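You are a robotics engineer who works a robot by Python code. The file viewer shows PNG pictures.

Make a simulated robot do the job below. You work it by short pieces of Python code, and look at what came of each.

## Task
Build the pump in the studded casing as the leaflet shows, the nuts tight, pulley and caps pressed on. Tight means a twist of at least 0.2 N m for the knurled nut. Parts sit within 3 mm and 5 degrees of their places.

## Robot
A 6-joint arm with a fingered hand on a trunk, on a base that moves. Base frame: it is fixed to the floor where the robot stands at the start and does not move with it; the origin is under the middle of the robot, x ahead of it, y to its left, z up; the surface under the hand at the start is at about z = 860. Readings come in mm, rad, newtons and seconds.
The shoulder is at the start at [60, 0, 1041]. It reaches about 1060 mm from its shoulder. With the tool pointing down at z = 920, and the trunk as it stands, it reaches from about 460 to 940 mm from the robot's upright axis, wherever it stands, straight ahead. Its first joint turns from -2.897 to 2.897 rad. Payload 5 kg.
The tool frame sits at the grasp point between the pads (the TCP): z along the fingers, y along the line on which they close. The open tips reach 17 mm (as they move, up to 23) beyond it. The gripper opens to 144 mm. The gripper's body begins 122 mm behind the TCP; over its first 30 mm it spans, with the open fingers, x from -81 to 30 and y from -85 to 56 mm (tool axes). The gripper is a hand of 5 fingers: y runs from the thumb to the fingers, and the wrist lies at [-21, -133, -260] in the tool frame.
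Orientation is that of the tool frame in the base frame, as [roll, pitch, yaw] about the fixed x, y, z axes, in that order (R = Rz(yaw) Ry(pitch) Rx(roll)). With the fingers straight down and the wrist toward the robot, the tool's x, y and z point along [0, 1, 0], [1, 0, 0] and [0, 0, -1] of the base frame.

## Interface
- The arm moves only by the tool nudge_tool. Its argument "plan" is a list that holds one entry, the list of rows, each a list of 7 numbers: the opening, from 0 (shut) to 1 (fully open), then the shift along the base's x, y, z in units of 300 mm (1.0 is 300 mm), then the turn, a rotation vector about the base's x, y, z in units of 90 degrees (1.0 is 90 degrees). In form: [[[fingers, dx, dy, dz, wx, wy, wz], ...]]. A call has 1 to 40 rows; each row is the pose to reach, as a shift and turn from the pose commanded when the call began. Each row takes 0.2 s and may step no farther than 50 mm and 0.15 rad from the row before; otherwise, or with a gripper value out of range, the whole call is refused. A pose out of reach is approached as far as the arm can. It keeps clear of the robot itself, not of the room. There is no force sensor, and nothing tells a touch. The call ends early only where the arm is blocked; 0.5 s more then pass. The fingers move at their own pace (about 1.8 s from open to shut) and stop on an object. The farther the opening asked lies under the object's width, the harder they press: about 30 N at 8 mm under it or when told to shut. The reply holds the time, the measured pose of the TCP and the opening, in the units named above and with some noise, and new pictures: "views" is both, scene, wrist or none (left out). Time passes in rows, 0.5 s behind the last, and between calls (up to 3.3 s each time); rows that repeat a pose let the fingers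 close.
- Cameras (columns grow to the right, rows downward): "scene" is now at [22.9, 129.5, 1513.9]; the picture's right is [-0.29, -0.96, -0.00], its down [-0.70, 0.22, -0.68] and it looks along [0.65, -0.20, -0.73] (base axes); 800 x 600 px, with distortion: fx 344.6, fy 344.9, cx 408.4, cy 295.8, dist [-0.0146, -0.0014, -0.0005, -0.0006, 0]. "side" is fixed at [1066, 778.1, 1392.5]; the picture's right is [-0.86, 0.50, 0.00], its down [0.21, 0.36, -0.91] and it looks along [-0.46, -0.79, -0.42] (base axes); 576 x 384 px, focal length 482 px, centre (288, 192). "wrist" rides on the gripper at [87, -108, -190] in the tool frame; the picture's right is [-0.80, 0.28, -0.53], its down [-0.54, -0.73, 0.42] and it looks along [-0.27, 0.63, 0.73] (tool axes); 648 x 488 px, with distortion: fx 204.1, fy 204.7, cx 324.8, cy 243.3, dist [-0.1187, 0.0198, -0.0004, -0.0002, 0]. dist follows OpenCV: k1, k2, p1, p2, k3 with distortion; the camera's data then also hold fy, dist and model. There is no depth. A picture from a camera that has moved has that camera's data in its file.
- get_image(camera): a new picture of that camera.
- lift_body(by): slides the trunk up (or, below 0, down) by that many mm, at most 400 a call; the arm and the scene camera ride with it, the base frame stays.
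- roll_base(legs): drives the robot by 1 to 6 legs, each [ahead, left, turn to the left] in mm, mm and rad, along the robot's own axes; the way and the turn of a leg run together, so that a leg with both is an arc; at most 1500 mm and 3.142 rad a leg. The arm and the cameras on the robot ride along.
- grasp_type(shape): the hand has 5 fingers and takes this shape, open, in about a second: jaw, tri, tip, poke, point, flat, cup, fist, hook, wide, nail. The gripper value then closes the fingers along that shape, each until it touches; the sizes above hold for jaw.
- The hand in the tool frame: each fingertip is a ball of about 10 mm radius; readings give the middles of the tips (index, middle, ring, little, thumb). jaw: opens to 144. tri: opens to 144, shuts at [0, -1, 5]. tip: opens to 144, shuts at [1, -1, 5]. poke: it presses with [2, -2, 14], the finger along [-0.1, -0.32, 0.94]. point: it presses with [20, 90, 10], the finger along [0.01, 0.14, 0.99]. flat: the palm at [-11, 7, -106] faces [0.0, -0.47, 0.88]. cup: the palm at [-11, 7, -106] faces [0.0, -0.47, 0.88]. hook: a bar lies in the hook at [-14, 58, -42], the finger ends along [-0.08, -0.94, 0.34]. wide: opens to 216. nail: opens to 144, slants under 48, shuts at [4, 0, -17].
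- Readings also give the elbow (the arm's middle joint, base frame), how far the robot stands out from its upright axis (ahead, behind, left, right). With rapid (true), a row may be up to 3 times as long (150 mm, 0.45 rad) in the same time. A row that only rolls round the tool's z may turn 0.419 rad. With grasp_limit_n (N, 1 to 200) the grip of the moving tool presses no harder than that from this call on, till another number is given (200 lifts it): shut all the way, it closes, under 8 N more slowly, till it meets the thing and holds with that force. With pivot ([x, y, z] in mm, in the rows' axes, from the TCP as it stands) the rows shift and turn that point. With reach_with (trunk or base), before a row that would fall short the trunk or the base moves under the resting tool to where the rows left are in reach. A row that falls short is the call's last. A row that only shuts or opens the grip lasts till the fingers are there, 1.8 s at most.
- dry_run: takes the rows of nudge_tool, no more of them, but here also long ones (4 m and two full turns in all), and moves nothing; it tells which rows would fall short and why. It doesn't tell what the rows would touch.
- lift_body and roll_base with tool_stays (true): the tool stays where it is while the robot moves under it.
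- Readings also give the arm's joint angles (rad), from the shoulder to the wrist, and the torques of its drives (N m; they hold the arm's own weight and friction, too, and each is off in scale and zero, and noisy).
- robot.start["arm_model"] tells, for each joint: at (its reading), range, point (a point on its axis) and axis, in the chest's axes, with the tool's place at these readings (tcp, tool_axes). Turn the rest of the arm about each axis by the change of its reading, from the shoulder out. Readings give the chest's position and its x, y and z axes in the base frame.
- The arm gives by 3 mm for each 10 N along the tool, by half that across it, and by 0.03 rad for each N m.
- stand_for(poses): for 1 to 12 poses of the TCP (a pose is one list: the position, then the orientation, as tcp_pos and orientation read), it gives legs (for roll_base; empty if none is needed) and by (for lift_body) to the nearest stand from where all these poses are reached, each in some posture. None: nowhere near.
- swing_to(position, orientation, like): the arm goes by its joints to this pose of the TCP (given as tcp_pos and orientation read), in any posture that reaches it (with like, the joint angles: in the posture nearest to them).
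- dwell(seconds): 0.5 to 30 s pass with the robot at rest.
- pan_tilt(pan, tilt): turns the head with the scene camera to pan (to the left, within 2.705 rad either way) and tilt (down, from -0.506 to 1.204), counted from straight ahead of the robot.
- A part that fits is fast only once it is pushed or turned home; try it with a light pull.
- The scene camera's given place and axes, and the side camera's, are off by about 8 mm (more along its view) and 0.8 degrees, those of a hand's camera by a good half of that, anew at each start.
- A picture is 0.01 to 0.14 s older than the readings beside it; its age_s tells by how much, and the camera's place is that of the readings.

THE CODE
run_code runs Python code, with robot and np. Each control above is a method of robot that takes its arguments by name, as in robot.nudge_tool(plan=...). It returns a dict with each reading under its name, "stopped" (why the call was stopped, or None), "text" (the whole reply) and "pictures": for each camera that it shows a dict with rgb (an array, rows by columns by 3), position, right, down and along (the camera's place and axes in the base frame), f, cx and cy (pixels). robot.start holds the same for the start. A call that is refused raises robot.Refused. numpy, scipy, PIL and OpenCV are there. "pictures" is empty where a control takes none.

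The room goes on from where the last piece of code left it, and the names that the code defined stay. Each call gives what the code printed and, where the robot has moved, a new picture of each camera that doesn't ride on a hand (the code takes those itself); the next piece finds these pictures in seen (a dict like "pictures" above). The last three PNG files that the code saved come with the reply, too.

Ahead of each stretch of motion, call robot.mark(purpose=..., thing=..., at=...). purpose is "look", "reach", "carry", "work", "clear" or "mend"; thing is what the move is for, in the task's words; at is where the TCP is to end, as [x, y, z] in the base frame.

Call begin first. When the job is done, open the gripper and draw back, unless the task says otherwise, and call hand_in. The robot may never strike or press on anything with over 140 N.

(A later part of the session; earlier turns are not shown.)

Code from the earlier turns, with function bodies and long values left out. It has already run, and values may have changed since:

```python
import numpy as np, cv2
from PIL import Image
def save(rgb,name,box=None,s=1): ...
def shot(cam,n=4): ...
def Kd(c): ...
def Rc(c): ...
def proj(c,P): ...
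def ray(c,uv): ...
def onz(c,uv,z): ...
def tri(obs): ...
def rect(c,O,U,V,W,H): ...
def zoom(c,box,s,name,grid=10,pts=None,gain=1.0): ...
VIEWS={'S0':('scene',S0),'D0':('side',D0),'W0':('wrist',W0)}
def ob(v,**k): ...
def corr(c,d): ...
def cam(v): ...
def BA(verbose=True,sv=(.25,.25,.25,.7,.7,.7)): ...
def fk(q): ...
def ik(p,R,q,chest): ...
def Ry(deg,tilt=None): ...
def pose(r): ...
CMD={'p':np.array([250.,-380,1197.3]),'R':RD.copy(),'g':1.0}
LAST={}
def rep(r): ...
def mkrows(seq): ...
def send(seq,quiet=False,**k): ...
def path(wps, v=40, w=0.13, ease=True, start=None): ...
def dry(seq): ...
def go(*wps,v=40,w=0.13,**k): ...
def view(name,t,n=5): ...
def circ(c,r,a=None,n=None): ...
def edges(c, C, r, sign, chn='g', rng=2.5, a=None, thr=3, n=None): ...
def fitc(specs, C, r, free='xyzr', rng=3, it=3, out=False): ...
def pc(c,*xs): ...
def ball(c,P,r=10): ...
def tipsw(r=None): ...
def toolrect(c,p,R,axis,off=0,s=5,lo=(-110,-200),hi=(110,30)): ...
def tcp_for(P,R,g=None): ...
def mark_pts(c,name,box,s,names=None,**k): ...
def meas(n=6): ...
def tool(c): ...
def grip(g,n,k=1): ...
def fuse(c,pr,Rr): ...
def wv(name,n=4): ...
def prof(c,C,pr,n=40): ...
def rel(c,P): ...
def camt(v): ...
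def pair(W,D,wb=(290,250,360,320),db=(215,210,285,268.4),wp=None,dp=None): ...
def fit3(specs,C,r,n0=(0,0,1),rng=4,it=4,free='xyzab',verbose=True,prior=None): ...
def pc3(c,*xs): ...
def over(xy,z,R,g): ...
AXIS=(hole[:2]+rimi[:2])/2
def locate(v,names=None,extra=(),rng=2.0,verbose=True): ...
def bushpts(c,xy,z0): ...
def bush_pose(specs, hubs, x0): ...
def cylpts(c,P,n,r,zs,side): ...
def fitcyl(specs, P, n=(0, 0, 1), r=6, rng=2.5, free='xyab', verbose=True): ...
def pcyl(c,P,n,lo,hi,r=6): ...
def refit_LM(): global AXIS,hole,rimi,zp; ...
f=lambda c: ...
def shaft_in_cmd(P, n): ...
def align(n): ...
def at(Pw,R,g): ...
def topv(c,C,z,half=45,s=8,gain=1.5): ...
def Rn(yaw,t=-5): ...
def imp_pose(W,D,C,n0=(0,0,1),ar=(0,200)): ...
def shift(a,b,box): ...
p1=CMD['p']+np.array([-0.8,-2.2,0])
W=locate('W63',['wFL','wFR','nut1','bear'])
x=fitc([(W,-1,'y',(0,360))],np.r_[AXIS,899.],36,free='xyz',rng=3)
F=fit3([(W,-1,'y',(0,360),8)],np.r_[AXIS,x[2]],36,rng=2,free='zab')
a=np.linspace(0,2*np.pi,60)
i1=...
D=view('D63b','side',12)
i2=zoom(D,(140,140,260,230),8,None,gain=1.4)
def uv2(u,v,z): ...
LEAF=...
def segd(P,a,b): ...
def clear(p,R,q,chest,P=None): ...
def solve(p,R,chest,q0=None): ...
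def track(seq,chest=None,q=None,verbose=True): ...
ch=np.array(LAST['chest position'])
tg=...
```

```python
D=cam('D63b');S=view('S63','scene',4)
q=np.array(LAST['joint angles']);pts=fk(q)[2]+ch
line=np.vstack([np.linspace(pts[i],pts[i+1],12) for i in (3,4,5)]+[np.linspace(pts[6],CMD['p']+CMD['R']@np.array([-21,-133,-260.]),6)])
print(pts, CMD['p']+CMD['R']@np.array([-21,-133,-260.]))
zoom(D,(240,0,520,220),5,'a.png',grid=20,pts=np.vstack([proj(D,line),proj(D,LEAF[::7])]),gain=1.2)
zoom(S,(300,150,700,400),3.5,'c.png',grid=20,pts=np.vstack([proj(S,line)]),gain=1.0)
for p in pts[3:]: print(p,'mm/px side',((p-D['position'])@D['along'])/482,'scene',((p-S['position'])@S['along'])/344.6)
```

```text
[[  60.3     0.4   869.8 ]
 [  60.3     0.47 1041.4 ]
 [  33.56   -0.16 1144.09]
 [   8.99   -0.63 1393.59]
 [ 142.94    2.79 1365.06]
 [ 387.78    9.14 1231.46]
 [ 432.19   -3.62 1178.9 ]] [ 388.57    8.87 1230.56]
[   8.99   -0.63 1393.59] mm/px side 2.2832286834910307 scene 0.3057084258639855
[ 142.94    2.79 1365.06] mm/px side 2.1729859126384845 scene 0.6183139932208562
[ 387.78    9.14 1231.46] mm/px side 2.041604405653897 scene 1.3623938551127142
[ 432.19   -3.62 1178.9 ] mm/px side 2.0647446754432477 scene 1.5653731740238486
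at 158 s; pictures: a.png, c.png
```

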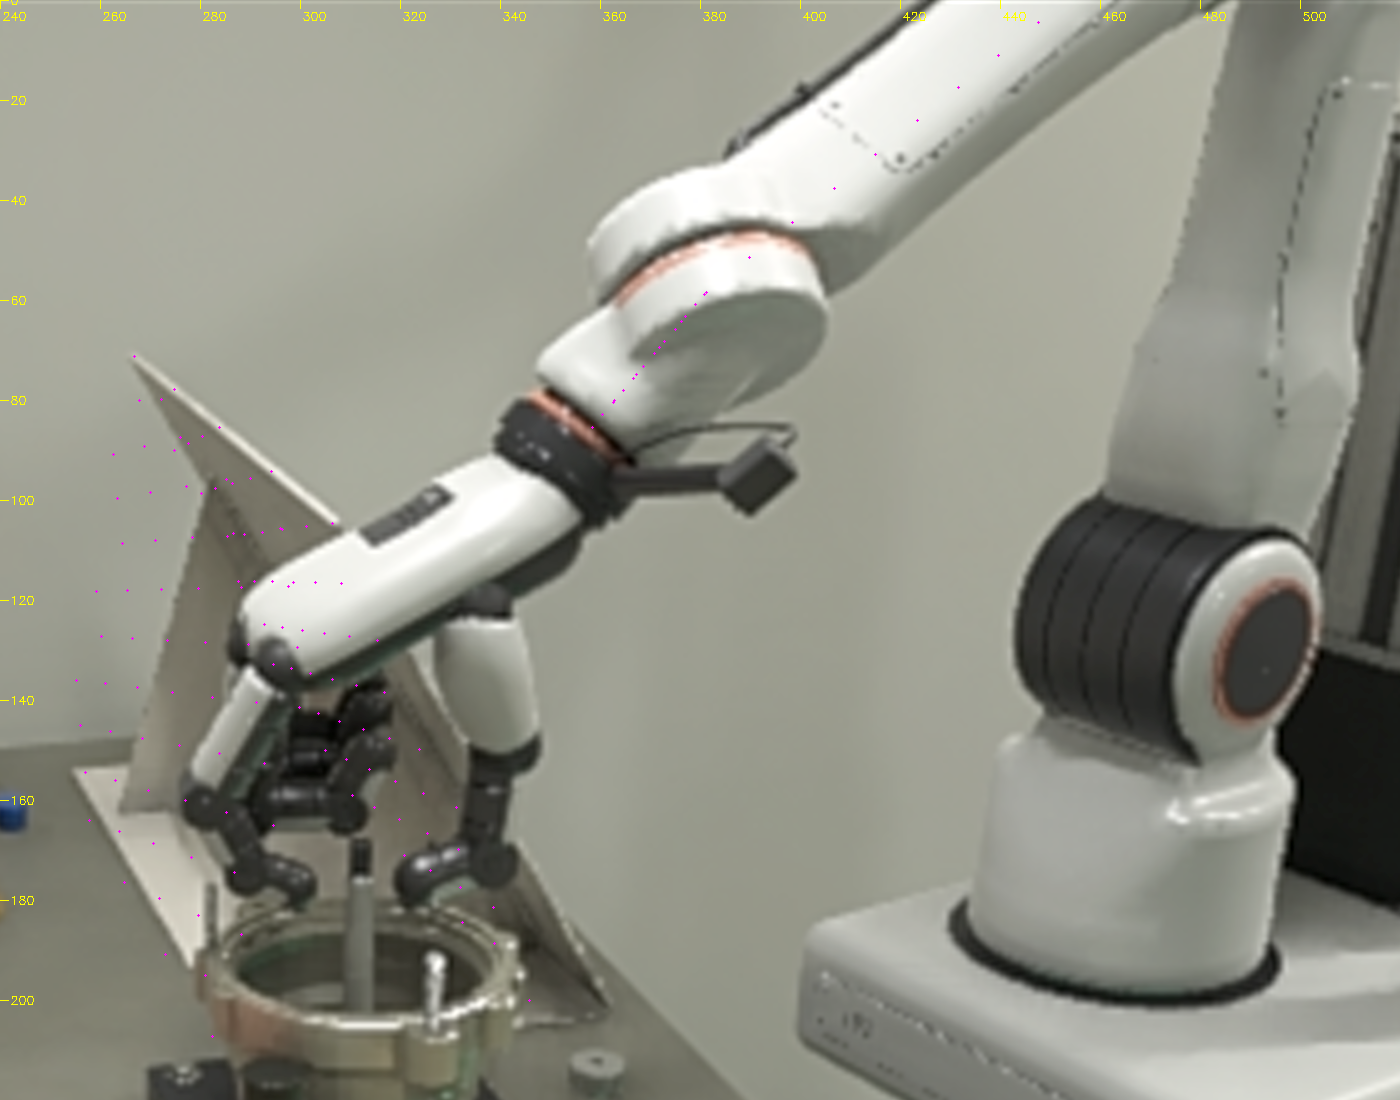

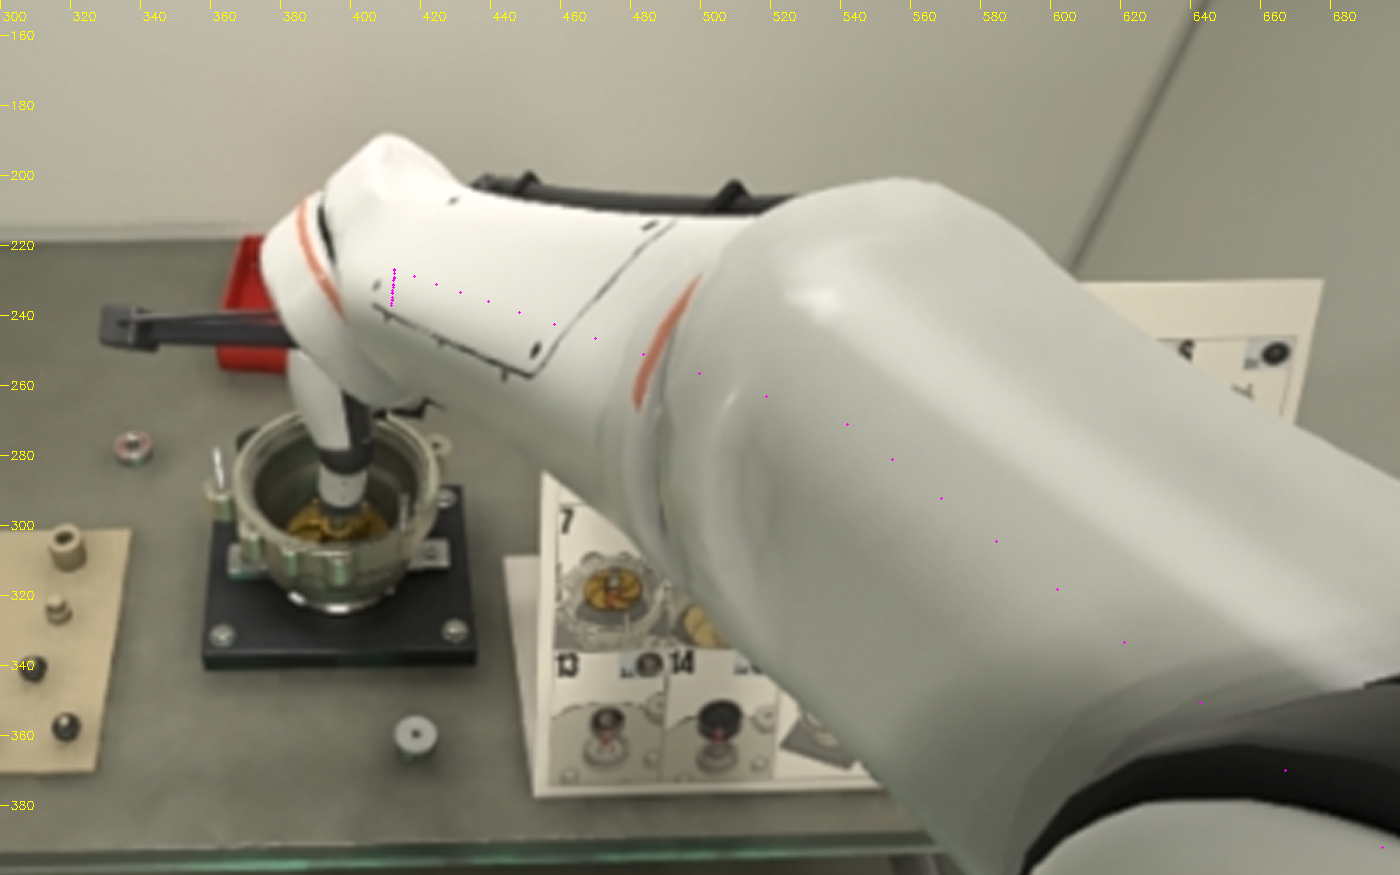

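```python
def clear(p,R,q,chest,P=None):
    P=LEAF if P is None else P
    _,_,pts=fk(q);pts=pts+chest;T=lambda x:p+R@np.array(x,float)
    caps={'elb':(pts[3],pts[4],58),'fore':(pts[4],pts[5],42),'w6':(pts[5],pts[5]+1e-3,62),'wrist':(pts[5],pts[6],42),'fl':(pts[6],T([-21,-60,-165]),38),'hand':(T([-21,-50,-160]),T([-24,40,-100]),52),'cam':(T([87,-108,-190]),T([95,-125,-210]),24),'thumb':(T([0,-55,-120]),T([0,-70,-20]),22)}
    d={k:segd(P,a,b)-r for k,(a,b,r) in caps.items()};k=min(d,key=d.get);return round(d[k]),k
LEAF=np.array([uv2(503+(uf-503)*t,v,1124+(862-1124)*t) for uf in (385,) for t in np.linspace(0,1,14) for v in np.linspace(34,-388,43)]+[uv2(478+(552-478)*t,v,1068+(862-1068)*t) for t in np.linspace(0,1,12) for v in np.linspace(34,-388,30)])
def reachq(p,R,chest):
    # elbow-up solution with J6>0, seeded by geometry
    best=None;az=np.arctan2(p[1]-chest[1],p[0]-chest[0]-60)
    for j5 in (-1.5,0,1.5):
        q,e=ik(p,R,np.array([-az,0.4,0,1.5,j5,0.8,-j5]),chest)
        if e<0.5 and q[3]>0.3 and q[5]>0 and abs(q[4])<2.8: return q,e
    return q,99
for n,xy in tg.items():
  for off in ((0,0,0),(0,0,130),(55,190,130)):
    out=[]
    for yaw in (-20,-45,-60,-75,-90,-105,-120,-135,-150):
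        R=Rn(yaw,-3.5);p=np.r_[xy,867.];q,e=reachq(p,R,ch+off)
        out.append(f"{yaw}:{clear(p,R,q,ch+off)[0]}{clear(p,R,q,ch+off)[1][:2]} ({q[3]:.1f},{q[5]:.1f})" if e<1 else f"{yaw}:--")
    print(n,off,' | '.join(out))
```

```text
diff (0, 0, 0) -20:29fo (1.2,0.6) | -45:36fo (1.3,0.5) | -60:41fo (1.3,0.6) | -75:44fo (1.2,0.9) | -90:32el (1.0,1.2) | -105:-5el (0.7,1.5) | -120:-- | -135:-- | -150:--
diff (0, 0, 130) -20:57fo (1.2,0.4) | -45:66fo (1.3,0.3) | -60:74fo (1.3,0.5) | -75:81fo (1.2,0.7) | -90:80el (1.0,1.0) | -105:48el (0.7,1.4) | -120:-- | -135:-- | -150:--
diff (55, 190, 130) -20:-- | -45:32fo (0.7,0.5) | -60:41fo (0.8,0.6) | -75:40el (0.7,0.8) | -90:-- | -105:-- | -120:-- | -135:-- | -150:--
imp2 (0, 0, 0) -20:-53w6 (1.9,0.4) | -45:-46w6 (2.0,0.2) | -60:-28w6 (1.9,0.4) | -75:-7fo (1.9,0.7) | -90:12fo (1.8,1.0) | -105:29fo (1.6,1.2) | -120:42fo (1.5,1.5) | -135:48fo (1.3,1.7) | -150:41el (1.1,2.0)
imp2 (0, 0, 130) -20:-53w6 (1.9,0.3) | -45:-- | -60:-28w6 (1.9,0.4) | -75:-1w6 (1.9,0.6) | -90:29fo (1.8,0.8) | -105:52fo (1.6,1.1) | -120:55ha (1.5,1.3) | -135:50ha (1.3,1.5) | -150:46ha (1.1,1.8)
imp2 (55, 190, 130) -20:-53w6 (1.5,0.5) | -45:-46w6 (1.6,0.1) | -60:-- | -75:-1w6 (1.6,0.4) | -90:25fo (1.5,0.6) | -105:46fo (1.4,0.9) | -120:55ha (1.2,1.2) | -135:50ha (1.0,1.5) | -150:41el (0.7,1.8)
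seal (0, 0, 0) -20:-27w6 (1.6,0.7) | -45:-37w6 (1.7,0.3) | -60:-49w6 (1.8,0.3) | -75:-44w6 (1.8,0.5) | -90:-14fo (1.7,0.7) | -105:6fo (1.6,1.0) | -120:21ha (1.4,1.3) | -135:12ha (1.2,1.5) | -150:6ha (1.0,1.8)
seal (0, 0, 130) -20:-27w6 (1.6,0.6) | -45:-37w6 (1.8,0.2) | -60:-- | -75:-44w6 (1.8,0.3) | -90:-11w6 (1.7,0.6) | -105:21fo (1.6,0.8) | -120:21ha (1.4,1.1) | -135:12ha (1.2,1.4) | -150:6ha (1.0,1.6)
seal (55, 190, 130) -20:-27w6 (0.7,1.0) | -45:-37w6 (1.1,0.5) | -60:-49w6 (1.2,0.3) | -75:-44w6 (1.2,0.3) | -90:-11w6 (1.2,0.5) | -105:9fo (1.0,0.8) | -120:20fo (0.8,1.1) | -135:-- | -150:--
cover (0, 0, 0) -20:16fo (1.7,0.3) | -45:20fo (1.7,0.5) | -60:29fo (1.6,0.7) | -75:43fo (1.5,1.0) | -90:55fo (1.4,1.3) | -105:58fo (1.2,1.6) | -120:30el (0.9,1.9) | -135:-18el (0.5,2.3) | -150:--
cover (0, 0, 130) -20:34fo (1.7,0.1) | -45:41fo (1.7,0.4) | -60:52fo (1.6,0.6) | -75:70fo (1.5,0.9) | -90:87fo (1.4,1.1) | -105:96fo (1.2,1.4) | -120:79el (0.9,1.7) | -135:32el (0.5,2.1) | -150:--
cover (55, 190, 130) -20:30fo (1.5,0.3) | -45:38fo (1.6,0.1) | -60:54fo (1.5,0.4) | -75:79fo (1.5,0.6) | -90:102fo (1.3,0.9) | -105:117fo (1.2,1.2) | -120:110el (0.9,1.5) | -135:74el (0.5,1.9) | -150:--
pulley (0, 0, 0) -20:-14fo (1.3,0.7) | -45:-7fo (1.4,0.4) | -60:3fo (1.4,0.4) | -75:16fo (1.4,0.6) | -90:27fo (1.3,0.9) | -105:32fo (1.1,1.2) | -120:25el (0.9,1.5) | -135:-31el (0.5,1.9) | -150:--
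pulley (0, 0, 130) -20:-3fo (1.3,0.6) | -45:5fo (1.4,0.2) | -60:19fo (1.5,0.2) | -75:35fo (1.4,0.5) | -90:52fo (1.3,0.7) | -105:65fo (1.2,1.0) | -120:66fo (0.9,1.3) | -135:21el (0.5,1.7) | -150:--
pulley (55, 190, 130) -20:-- | -45:-17fo (0.5,0.7) | -60:-3fo (0.7,0.5) | -75:8fo (0.7,0.6) | -90:10fo (0.5,0.9) | -105:-- | -120:-- | -135:-- | -150:--
red (0, 0, 0) -20:-29w6 (1.7,0.5) | -45:-20w6 (1.8,0.2) | -60:-8fo (1.7,0.4) | -75:7fo (1.7,0.6) | -90:23fo (1.6,0.9) | -105:36fo (1.4,1.2) | -120:43fo (1.3,1.5) | -135:38el (1.0,1.8) | -150:2el (0.7,2.1)
red (0, 0, 130) -20:-29w6 (1.7,0.4) | -45:-20w6 (1.8,0.0) | -60:-1w6 (1.8,0.3) | -75:23fo (1.7,0.5) | -90:44fo (1.6,0.8) | -105:64fo (1.5,1.0) | -120:78fo (1.3,1.3) | -135:75ha (1.0,1.6) | -150:53el (0.8,1.9)
red (55, 190, 130) -20:-29w6 (1.1,0.7) | -45:-20w6 (1.3,0.3) | -60:-2fo (1.3,0.2) | -75:16fo (1.3,0.4) | -90:34fo (1.2,0.7) | -105:48fo (1.1,0.9) | -120:49fo (0.8,1.3) | -135:-- | -150:--
blue (0, 0, 0) -20:-37wr (1.8,0.6) | -45:-38wr (2.0,0.2) | -60:-40w6 (2.0,0.3) | -75:-56w6 (1.9,0.5) | -90:-27w6 (1.9,0.8) | -105:-1fo (1.7,1.0) | -120:0ha (1.6,1.3) | -135:-6ha (1.4,1.5) | -150:-9ha (1.2,1.8)
blue (0, 0, 130) -20:-37wr (1.9,0.5) | -45:-38wr (2.0,0.2) | -60:-- | -75:-56w6 (1.9,0.4) | -90:-27w6 (1.9,0.6) | -105:8ha (1.8,0.9) | -120:0ha (1.6,1.1) | -135:-6ha (1.4,1.3) | -150:-9ha (1.3,1.6)
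blue (55, 190, 130) -20:-37wr (1.2,0.8) | -45:-38wr (1.5,0.3) | -60:-40w6 (1.5,0.1) | -75:-56w6 (1.5,0.2) | -90:-27w6 (1.5,0.5) | -105:7fo (1.4,0.8) | -120:0ha (1.2,1.0) | -135:-6ha (1.0,1.3) | -150:-9ha (0.6,1.7)
nut2 (0, 0, 0) -20:49fo (1.2,0.5) | -45:52el (1.1,0.8) | -60:45el (0.9,1.1) | -75:30el (0.7,1.4) | -90:-- | -105:-- | -120:-- | -135:-- | -150:--
nut2 (0, 0, 130) -20:88fo (1.2,0.3) | -45:96fo (1.1,0.6) | -60:90el (1.0,0.9) | -75:69el (0.7,1.3) | -90:-- | -105:-- | -120:-- | -135:-- | -150:--
nut2 (55, 190, 130) -20:89fo (1.1,0.4) | -45:118fo (1.1,0.4) | -60:133el (1.0,0.7) | -75:135el (0.8,1.0) | -90:119el (0.4,1.4) | -105:-- | -120:-- | -135:-- | -150:--
nut3 (0, 0, 0) -20:20fo (1.6,0.4) | -45:25fo (1.6,0.4) | -60:33fo (1.6,0.6) | -75:42fo (1.5,0.9) | -90:48fo (1.3,1.2) | -105:46el (1.1,1.5) | -120:14el (0.8,1.8) | -135:-- | -150:--
nut3 (0, 0, 130) -20:40fo (1.6,0.2) | -45:48fo (1.6,0.2) | -60:58fo (1.6,0.5) | -75:72fo (1.5,0.7) | -90:84fo (1.3,1.0) | -105:89fo (1.1,1.3) | -120:66el (0.9,1.6) | -135:-6el (0.3,2.1) | -150:--
nut3 (55, 190, 130) -20:29fo (1.2,0.5) | -45:39fo (1.3,0.2) | -60:50fo (1.3,0.3) | -75:62fo (1.2,0.6) | -90:71fo (1.1,0.9) | -105:71el (0.9,1.2) | -120:28el (0.5,1.6) | -135:-- | -150:--
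at 158 s; pictures: none, as the robot has not moved
```

```python
robot.mark(purpose='clear',thing='first impeller',at=[542.,-9.,1112.])
r=robot.lift_body(by=130);print(r['text'][:1500])
CMD['p']=CMD['p']+[0,0,130];rep(r)
S=view('S64','scene',6);W=wv('W64');W=locate('W64',['wFL','wFR','nut1','bear','wBL']);D=view('D64','side',6)
mark_pts(S,'a.png',(280,200,700,440),4,gain=1.2,grid=20)
Image.fromarray(W['rgb']).save('b.png')
```

```text
time: 159.6
tcp_pos: [542.7, -8.8, 1112.5]
orientation: [3.068, -0.057, 1.221]
finger_gap: 31.2
shape: nail
fingertips: [[2.5, 26.0, -15.1], [-12.5, -6.3, -67.2], [-35.0, -10.4, -79.1], [-51.7, -12.2, -87.8], [3.5, -26.4, -17.2]]
joint angles: [-0.024, -0.253, 0.0, 2.325, -0.63, 0.487, 0.667]
joint torques: [-0.53, -11.99, -0.11, -17.25, -0.69, -2.03, 0.02]
elbow: [10.3, -2.3, 1525.4]
trunk travel left (down, up): [-580.0, 10.0]
robot x, y, heading: [-1.5, 2.6, -0.0]
stands out: [623.0, 319.0, 319.0, 319.0]
chest position: [0.9, 1.1, 1171.6]
chest axes: [[1.0, 0.0, -0.0003], [0.0, 1.0, -0.0004], [0.0003, 0.0004, 1.0]]
head pan, tilt: [-0.298, 0.819]
t 159.6 stop None tcp [ 542.7   -8.8 1112.5] err [0.44 0.4  0.5 ] rot err(deg) [-0.18 -0.22 -0.04] gap 31.2
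  tips [[2.5, 26.0, -15.1], [-12.5, -6.3, -67.2], [-35.0, -10.4, -79.1], [-51.7, -12.2, -87.8], [3.5, -26.4, -17.2]]
  q [-0.024, -0.253, 0.0, 2.325, -0.63, 0.487, 0.667] tau [-0.53, -11.99, -0.11, -17.25, -0.69, -2.03, 0.02] chest [0.9, 1.1, 1171.6]
W64 tool [ 542.77   -8.78 1112.17] err [0.51 0.43 0.17] rot [-0.15 -0.24  0.05] cam-reading [ 0.14  0.04 -0.66]
W64 located by 5 d [ 0.42  0.03 -0.32  0.01  0.16  0.23] res 0.2 tool [ 542.55   -9.01 1112.59] err [0.29 0.19 0.59]
at 160 s; pictures: scene, side, a.png, b.png
```

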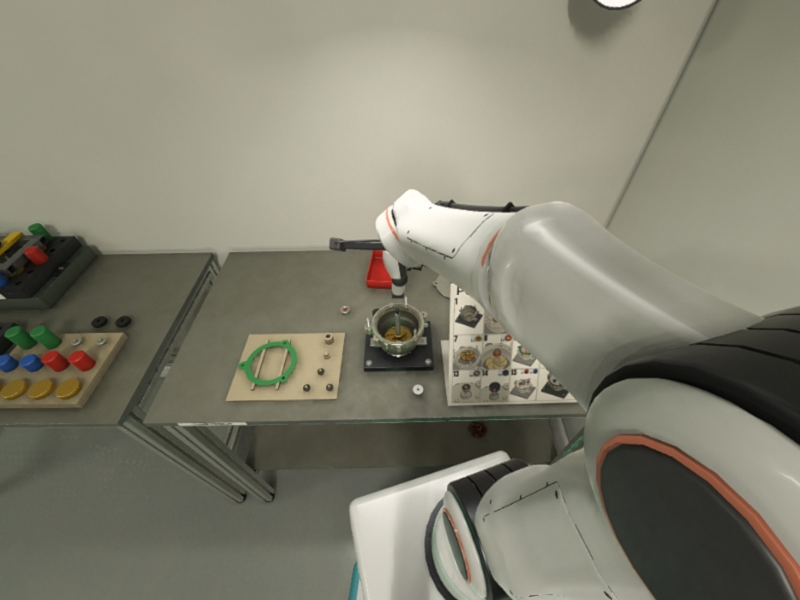

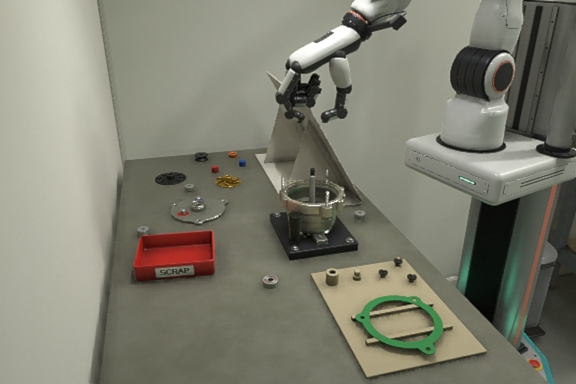

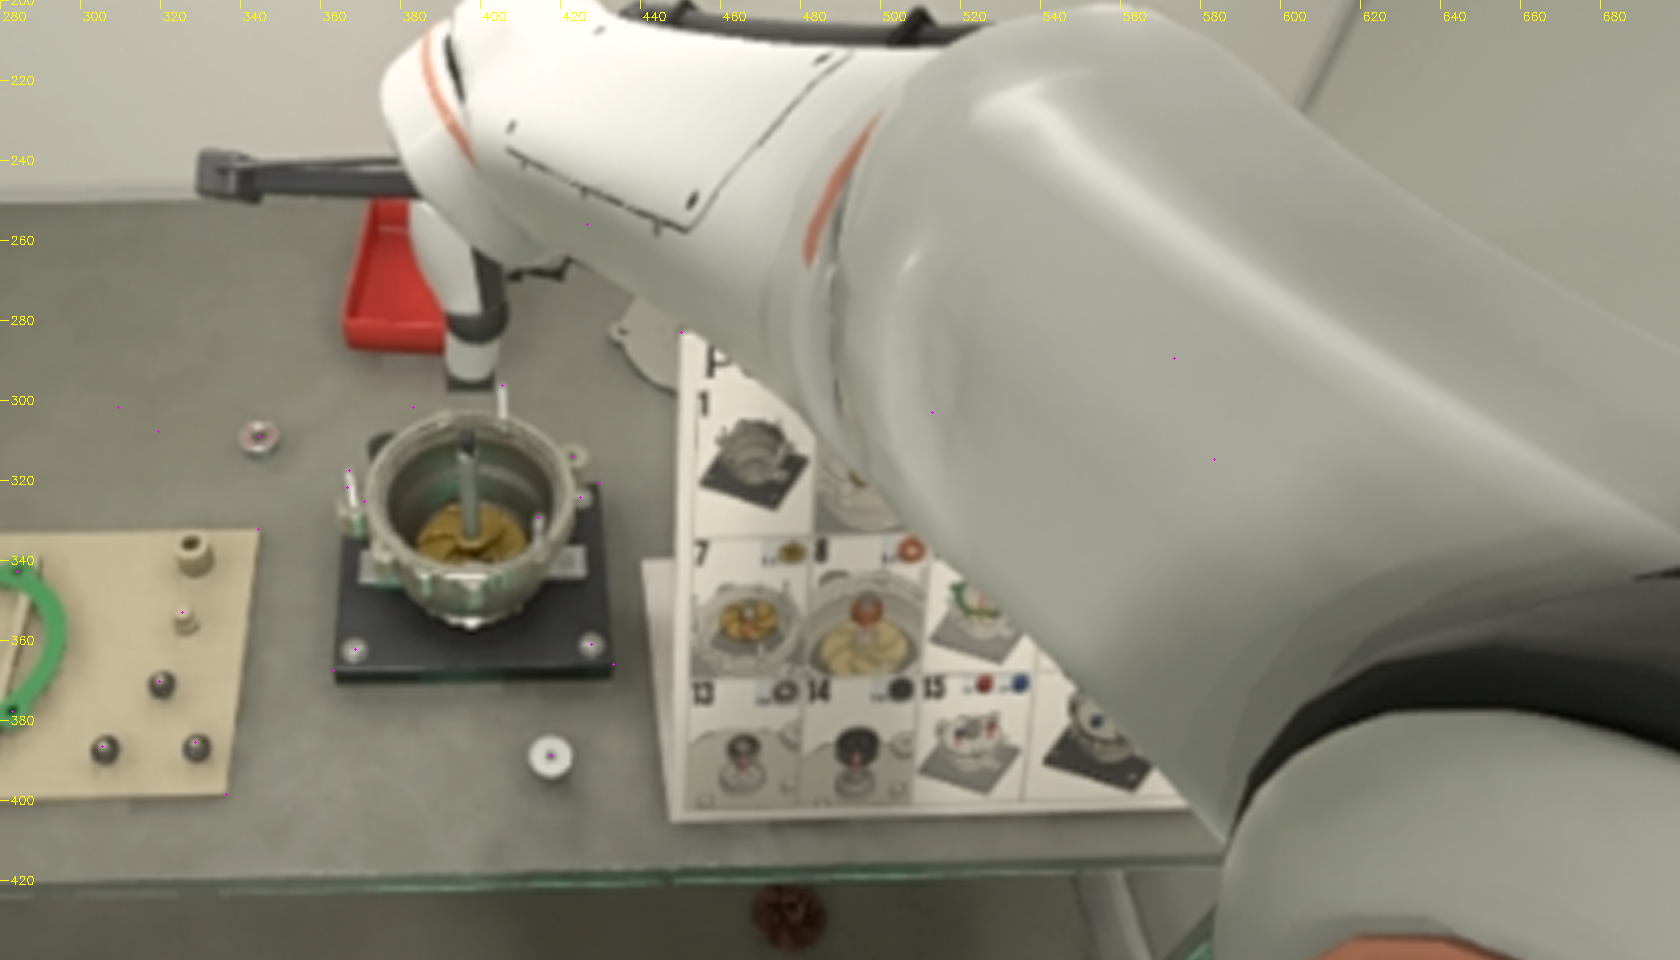

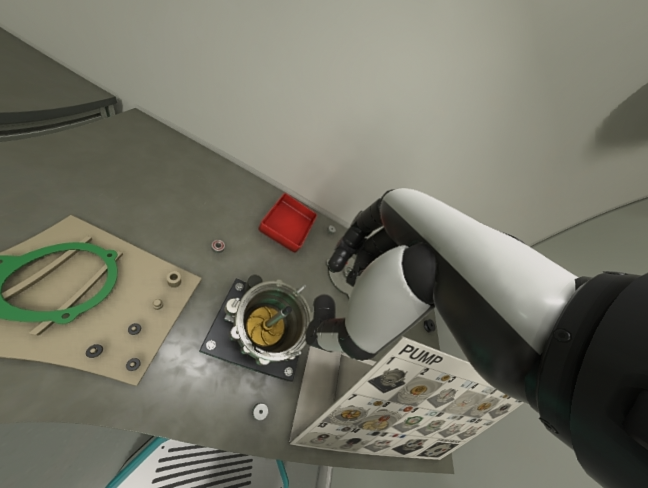

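```python
ch=np.array(LAST['chest position'])
D=cam('D64')
Pd=onz(D,(170.0,178.3),862.5);print(Pd)
Rd=Rn(-60,-3.5);GNd=np.array([4.4,-2.3,-8])
pd=over((Pd[0],Pd[1]),915,Rd,GNd)
seq=path([((660,-110,1112),Rn(-35,-3.5),0.25),((722,-340,1030),Rn(-55,-3.5),0.27),(pd+[0,4,35],Rd,0.27),(pd,Rd,0.27)],v=44)
track(seq,verbose=2);dry(seq)
```

```text
[ 712.29 -467.15  862.5 ]
0 [ 556.18  -17.39 1112.  ] q [-0.01 -0.21  0.    2.29 -0.65  0.5   0.69] e 0.0 step 0.04 (79, 'hand')
1 [ 585.2   -35.87 1112.  ] q [ 0.01 -0.12  0.    2.2  -0.7   0.52  0.74] e 0.0 step 0.09 (81, 'thumb')
2 [ 620.17  -62.48 1112.  ] q [ 0.04 -0.01  0.    2.08 -0.76  0.56  0.79] e 0.0 step 0.12 (79, 'thumb')
3 [ 647.97  -91.33 1112.  ] q [ 0.07  0.08  0.    1.97 -0.8   0.61  0.81] e 0.0 step 0.11 (87, 'thumb')
4 [ 666.28 -122.62 1111.42] q [ 0.11  0.15  0.    1.89 -0.82  0.65  0.82] e 0.0 step 0.08 (97, 'thumb')
5 [ 681.71 -157.84 1105.16] q [ 0.16  0.22  0.    1.82 -0.83  0.65  0.83] e 0.0 step 0.07 (112, 'thumb')
6 [ 695.61 -196.18 1093.37] q [ 0.22  0.3   0.    1.75 -0.83  0.65  0.84] e 0.0 step 0.08 (135, 'thumb')
7 [ 707.29 -236.26 1077.7 ] q [ 0.27  0.38  0.    1.68 -0.85  0.65  0.86] e 0.0 step 0.08 (159, 'hand')
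8 [ 716.01 -276.69 1059.8 ] q [ 0.32  0.46  0.    1.61 -0.86  0.64  0.88] e 0.0 step 0.08 (164, 'w6')
9 [ 721.04 -316.06 1041.32] q [ 0.37  0.53  0.    1.54 -0.87  0.64  0.91] e 0.0 step 0.08 (161, 'w6')
10 [ 721.66 -354.06 1023.72] q [ 0.41  0.6   0.    1.48 -0.88  0.64  0.91] e 0.0 step 0.07 (158, 'w6')
11 [ 718.14 -397.72 1005.28] q [ 0.47  0.67  0.    1.41 -0.85  0.61  0.88] e 0.0 step 0.07 (154, 'w6')
12 [ 713.24 -438.78  983.84] q [ 0.53  0.74  0.    1.35 -0.83  0.58  0.85] e 0.0 step 0.07 (145, 'fore')
13 [ 710.04 -464.94  957.69] q [ 0.56  0.81  0.    1.3  -0.84  0.56  0.87] e 0.0 step 0.07 (128, 'fore')
14 [ 709.87 -470.88  930.88] q [ 0.57  0.86  0.    1.29 -0.88  0.53  0.93] e 0.0 step 0.06 (111, 'fore')
15 [ 709.87 -471.76  915.  ] q [ 0.57  0.89  0.    1.28 -0.91  0.51  0.97] e 0.0 step 0.04 (101, 'fore')
rows 16 worst clearance (79, 'hand', 0) max joint step 0.12 q end [ 0.57  0.89  0.    1.28 -0.91  0.51  0.97]
every row is in reach
fingertips at the last pose, as now bent (base frame): [[725.0, -492.0, 933.0], [695.0, -469.0, 982.0], [673.0, -477.0, 994.0], [657.0, -483.0, 1003.0], [699.0, -446.0, 932.0]]
at 160 s; pictures: scene, side
```

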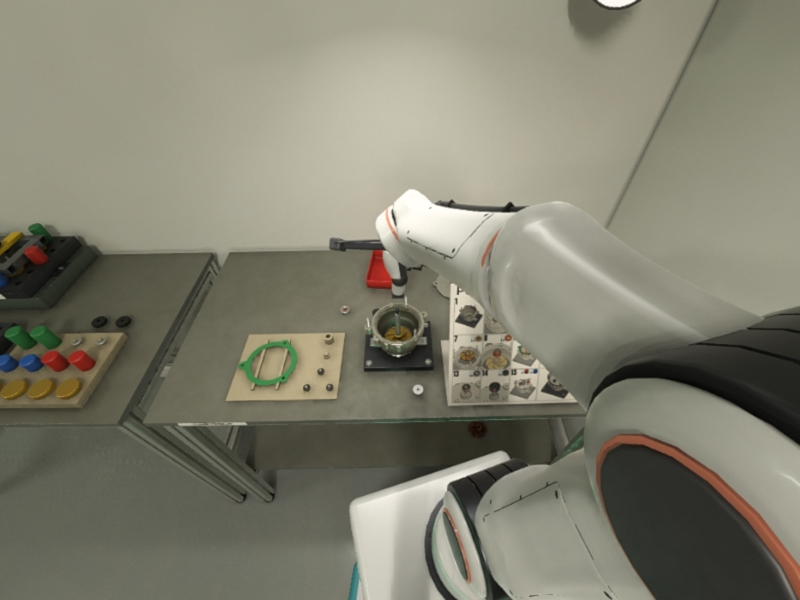

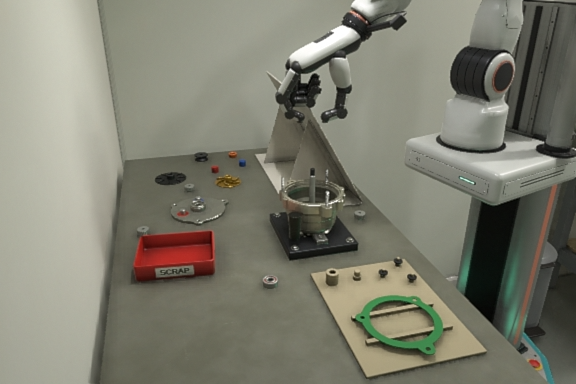

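```python
robot.mark(purpose='reach',thing='diffuser',at=[710.,-471.,868.])
send(seq[:8],quiet=True)
W=wv('W65',6);Image.fromarray(cv2.resize(W['rgb'],None,fx=2,fy=2,interpolation=cv2.INTER_CUBIC)).save('a.png')
send(seq[8:])
W=wv('W66',6);D=view('D66','side',6);S=view('S66','scene',4)
Image.fromarray(cv2.resize(W['rgb'],None,fx=2,fy=2,interpolation=cv2.INTER_CUBIC)).save('b.png')
Image.fromarray(pair(W,D,(265,250,365,350),(140,140,220,206.7))).save('c.png')
```

```text
W65 tool [ 706.6 -237.6 1082.2] err [-0.69 -1.34  4.5 ] rot [-0.24  0.01 -0.02] cam-reading [ 0.6  -0.   -0.81]
t 164.8 stop None tcp [ 710.7 -469.8  917.8] err [0.83 1.96 2.8 ] rot err(deg) [ 0.02  0.14 -0.15] gap 38.7
  tips [[3.6, 30.3, -16.1], [-12.5, -6.3, -67.2], [-35.0, -10.4, -79.1], [-51.7, -12.2, -87.8], [2.8, -31.5, -17.3]]
  q [0.562, 0.876, 0.0, 1.29, -0.909, 0.52, 0.976] tau [-0.3, -34.87, 0.02, -16.12, -0.99, -1.26, 0.05] chest [1.3, -1.3, 1171.8]
W66 tool [ 711.06 -470.01  917.06] err [1.19 1.75 2.06] rot [ 0.04  0.13 -0.15] cam-reading [ 0.72 -0.42 -1.48]
at 165 s; pictures: scene, side, a.png, b.png, c.png
```

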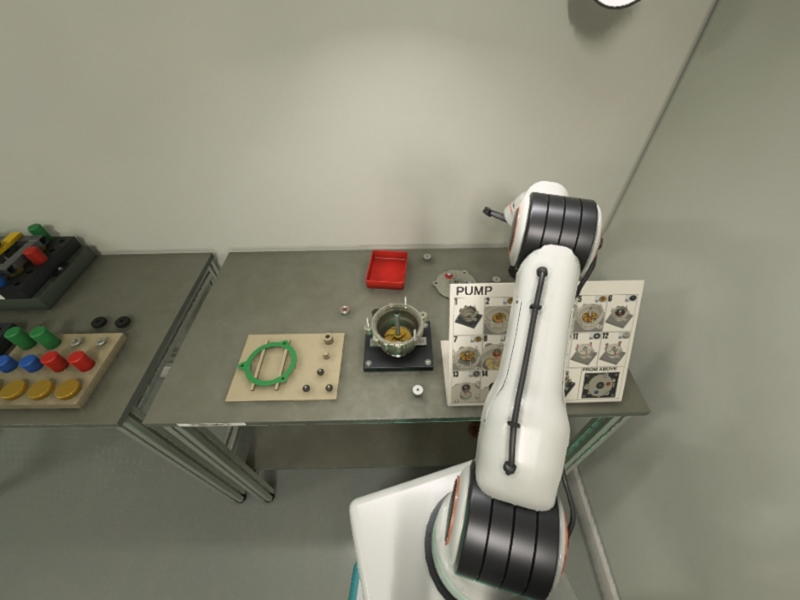

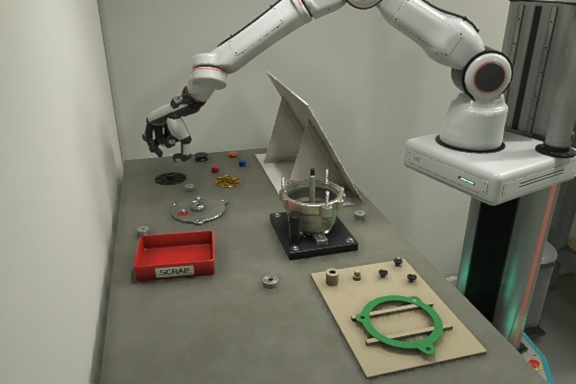

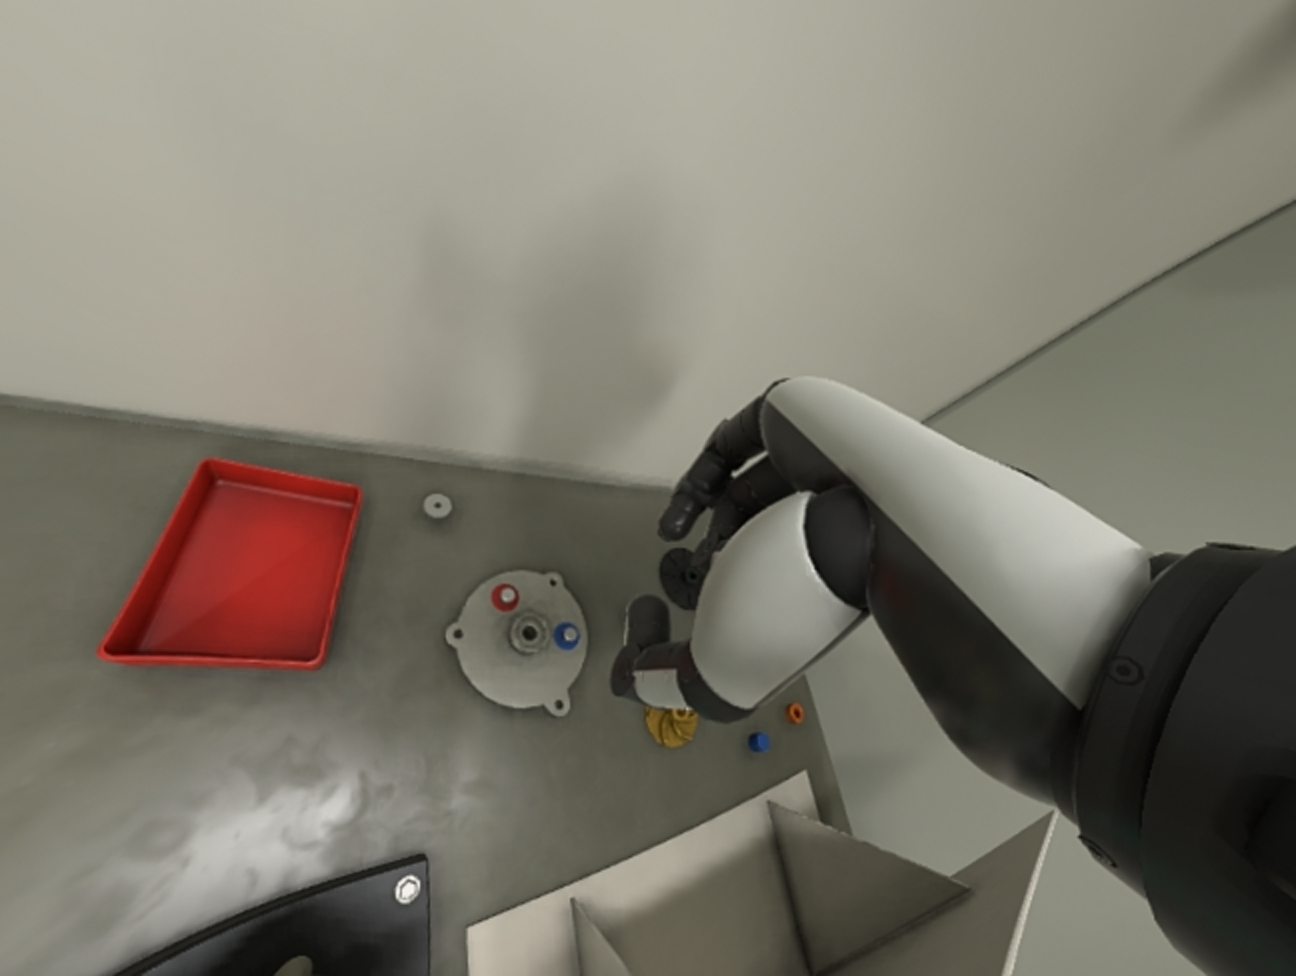

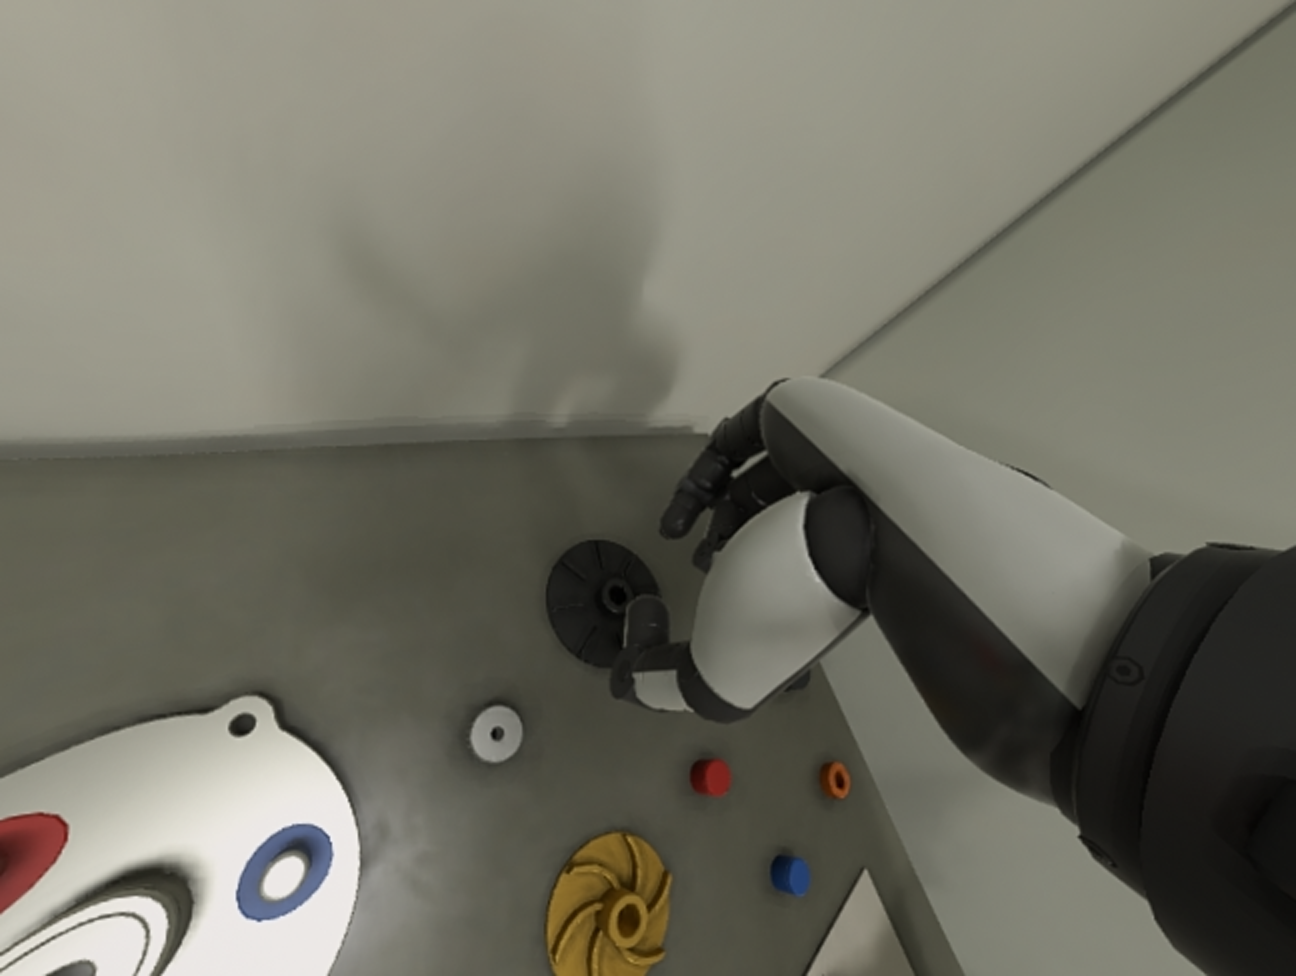

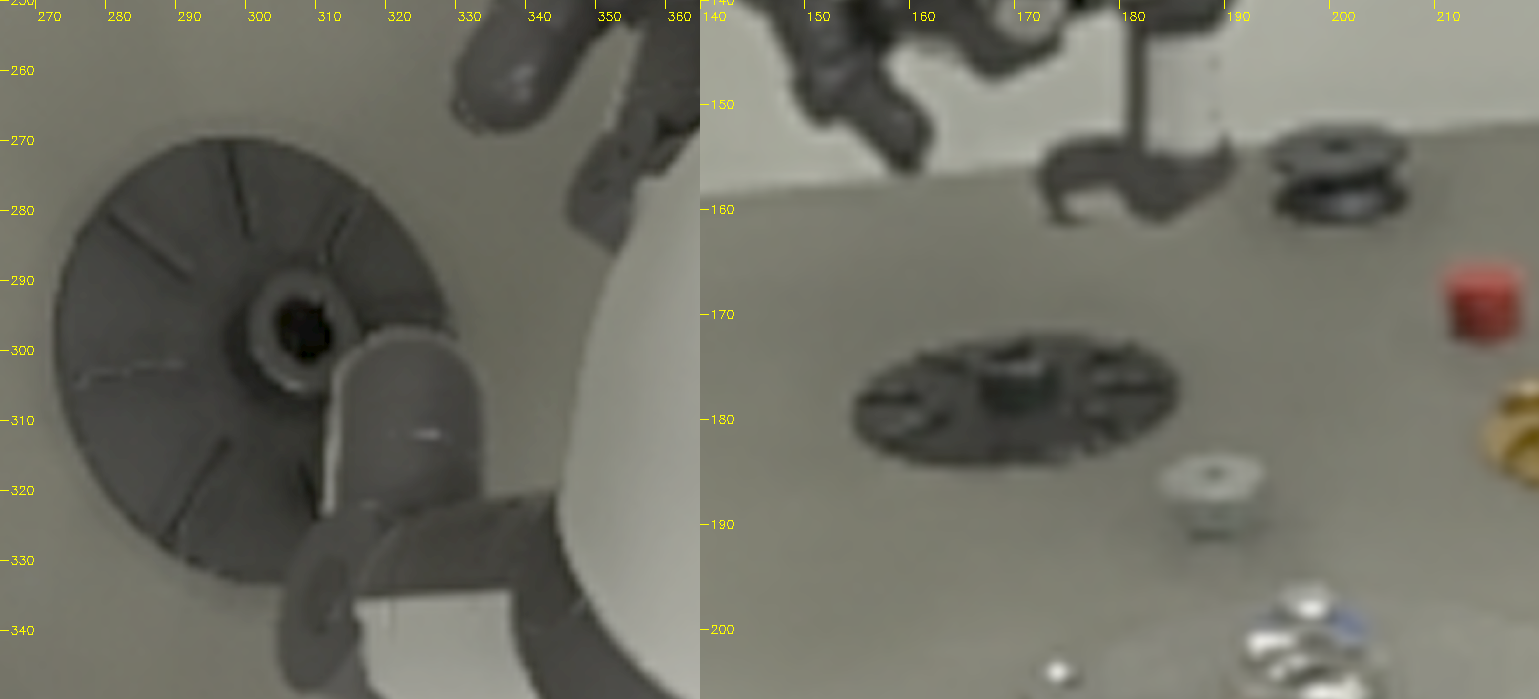

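```python
W=cam('W66');D=cam('D66')
x=fitc([(W,1,'g',(0,360)),(D,1,'g',(0,360))],np.r_[712,-467,862.],47,free='xyzr',rng=3)
x1=fitc([(W,1,'g',(0,360))],np.r_[x[:2],862.],x[3],free='xyr',rng=2)
print('hole top ray');
for z in (874,876,878,880): print(z,onz(W,(308.3,297.0),z))
xh=fitc([(W,1,'g',(0,360))],np.r_[x1[:2],877.],6.5,free='xyr',rng=2)
xh2=fitc([(W,1,'g',(0,360))],np.r_[x1[:2],877.],6.5,free='zr',rng=2)
xo=fitc([(W,-1,'g',(0,360))],xh2[:3],11,free='r',rng=2)
a=np.linspace(0,2*np.pi,50)
P=np.vstack([circ(x1[:3],x1[3],a),circ(xh2[:3],xh2[3],a[::3]),circ(xo[:3],xo[3],a[::2]),circ(x1[:3]+[0,0,1],xo[3],a[::2])])
i1=zoom(W,(270,265,340,335),11,None,pts=proj(W,P),gain=2.2);i2=zoom(D,(150,158,190,198),19.25,None,pts=proj(D,P),gain=2.0)
Image.fromarray(np.hstack([i1,i2])).save('a.png')
print(rel(W,xh2[:3]))
```

```text
circle [ 709.85 -473.69  859.88   44.58] n [61, 90] res 0.17
circle [ 710.18 -472.39  862.     44.09] n [73] res 0.1
hole top ray
874 [ 710.6  -472.86  874.  ]
876 [ 710.75 -471.53  876.  ]
878 [ 710.91 -470.2   878.  ]
880 [ 711.07 -468.87  880.  ]
circle [ 710.67 -470.81  877.      6.41] n [83] res 0.11
circle [ 710.18 -472.39  874.62    6.47] n [83] res 0.1
circle [ 710.18 -472.39  874.62   11.55] n [86] res 0.2
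[-1.88 -0.89 42.47]
at 165 s; pictures: a.png
```

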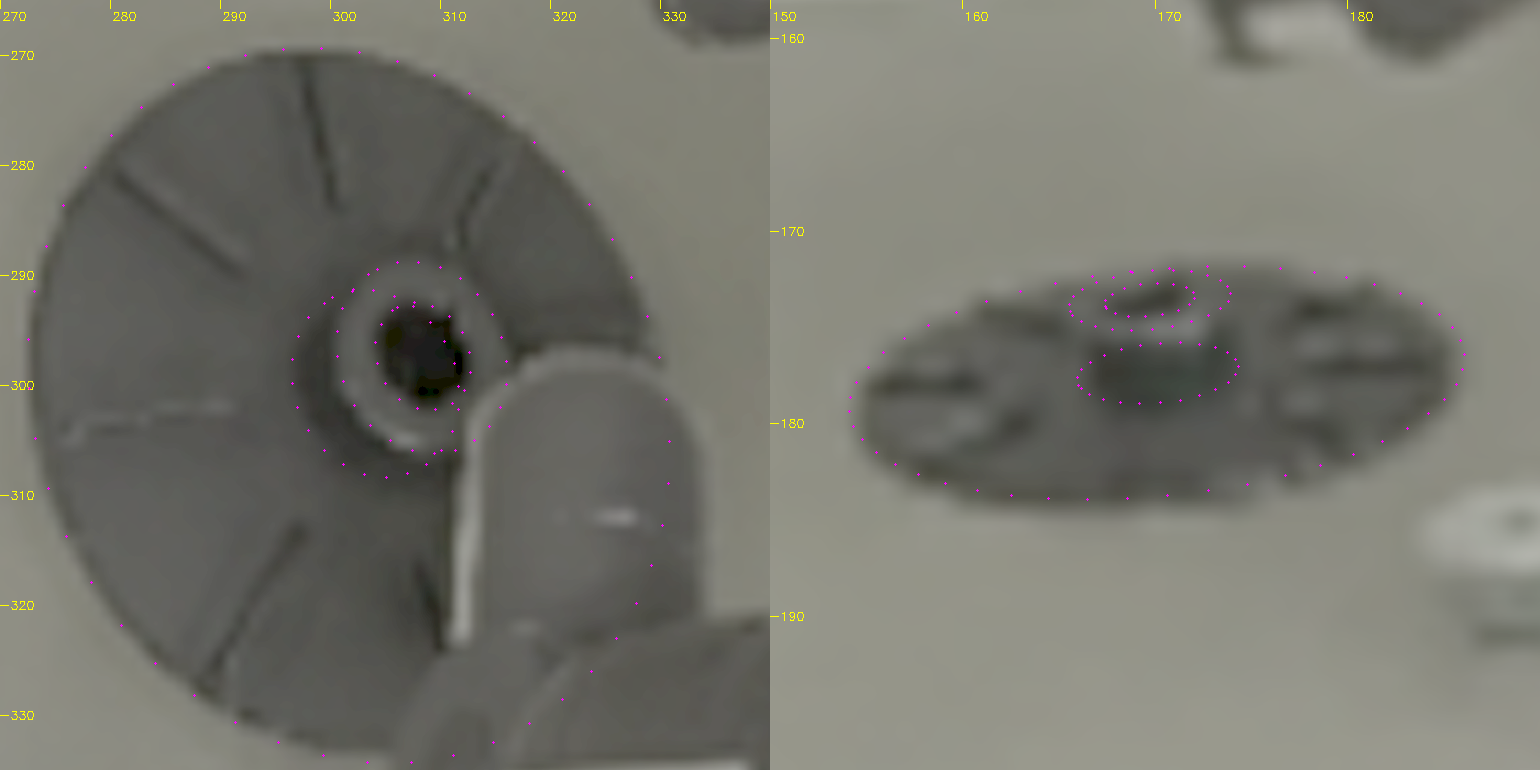

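```python
DH=np.array([710.2,-472.4,874.8]);gD=np.array([4.0,-2.3,-9.0])
pg=at(DH,Rd,gD)-np.array([0.5,0.6,0.8]);print(pg)
robot.mark(purpose='reach',thing='diffuser',at=[float(a) for a in pg])
go((pg+[0,0,16],Rd,0.27),(pg,Rd,0.26),v=14)
W=wv('W67',6);D=view('D67','side',6)
def diff_pose(W,D,C,free='xyz'):
    sp=[(W,1,'g',(0,360),8)]+([(D,1,'g',(0,360),8)] if D is not None else [])
    F=fit3(sp,C,44.2,rng=3,free=free);print('   disc in tool',rel(W,F[0]),'hub top',rel(W,F[0]+12.7*F[2]),'n',W['tR'].T@F[2]);return F
F=diff_pose(W,None,np.r_[DH[:2],862.],'xy');F=diff_pose(W,None,np.r_[DH[:2],862.],'xyz')
P=np.vstack([circ(F[0],44.2,a),circ(F[0]+[0,0,12.7],11.5,a[::2])])
Image.fromarray(pair(W,D,(275,245,365,335),(145,150,195,191.7),proj(W,P),proj(D,P))).save('b.png')
```

```text
[ 707.66 -477.46  865.16]
t 166.4 stop None tcp [ 709.5 -477.9  865.7] err [ 1.84 -0.44  0.54] rot err(deg) [ 0.02  0.14 -0.15] gap 38.8
  tips [[2.9, 28.7, -16.0], [-12.5, -6.3, -67.2], [-35.0, -10.4, -79.1], [-51.7, -12.2, -87.8], [1.7, -29.6, -18.7]]
  q [0.574, 0.965, 0.0, 1.265, -0.993, 0.459, 1.093] tau [-0.42, -36.3, -0.16, -15.74, -0.93, -1.12, 0.03] chest [1.4, -1.4, 1171.8]
W67 tool [ 709.27 -477.32  865.79] err [1.61 0.14 0.64] rot [ 0.01  0.16 -0.09] cam-reading [-0.46  1.16  0.19]
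centre [ 710.34 -471.68  862.  ] r 44.2 tilt x,y deg [0. 0.] n [63] res 0.11
   disc in tool [ 3.75 -4.58  3.52] hub top [ 3.72 -3.82 -9.16] n [-0.    0.06 -1.  ]
centre [ 710.43 -472.17  861.23] r 44.2 tilt x,y deg [0. 0.] n [64] res 0.11
   disc in tool [ 3.59 -4.15  4.31] hub top [ 3.56 -3.4  -8.36] n [-0.    0.06 -1.  ]
at 166 s; pictures: scene, side, b.png
```

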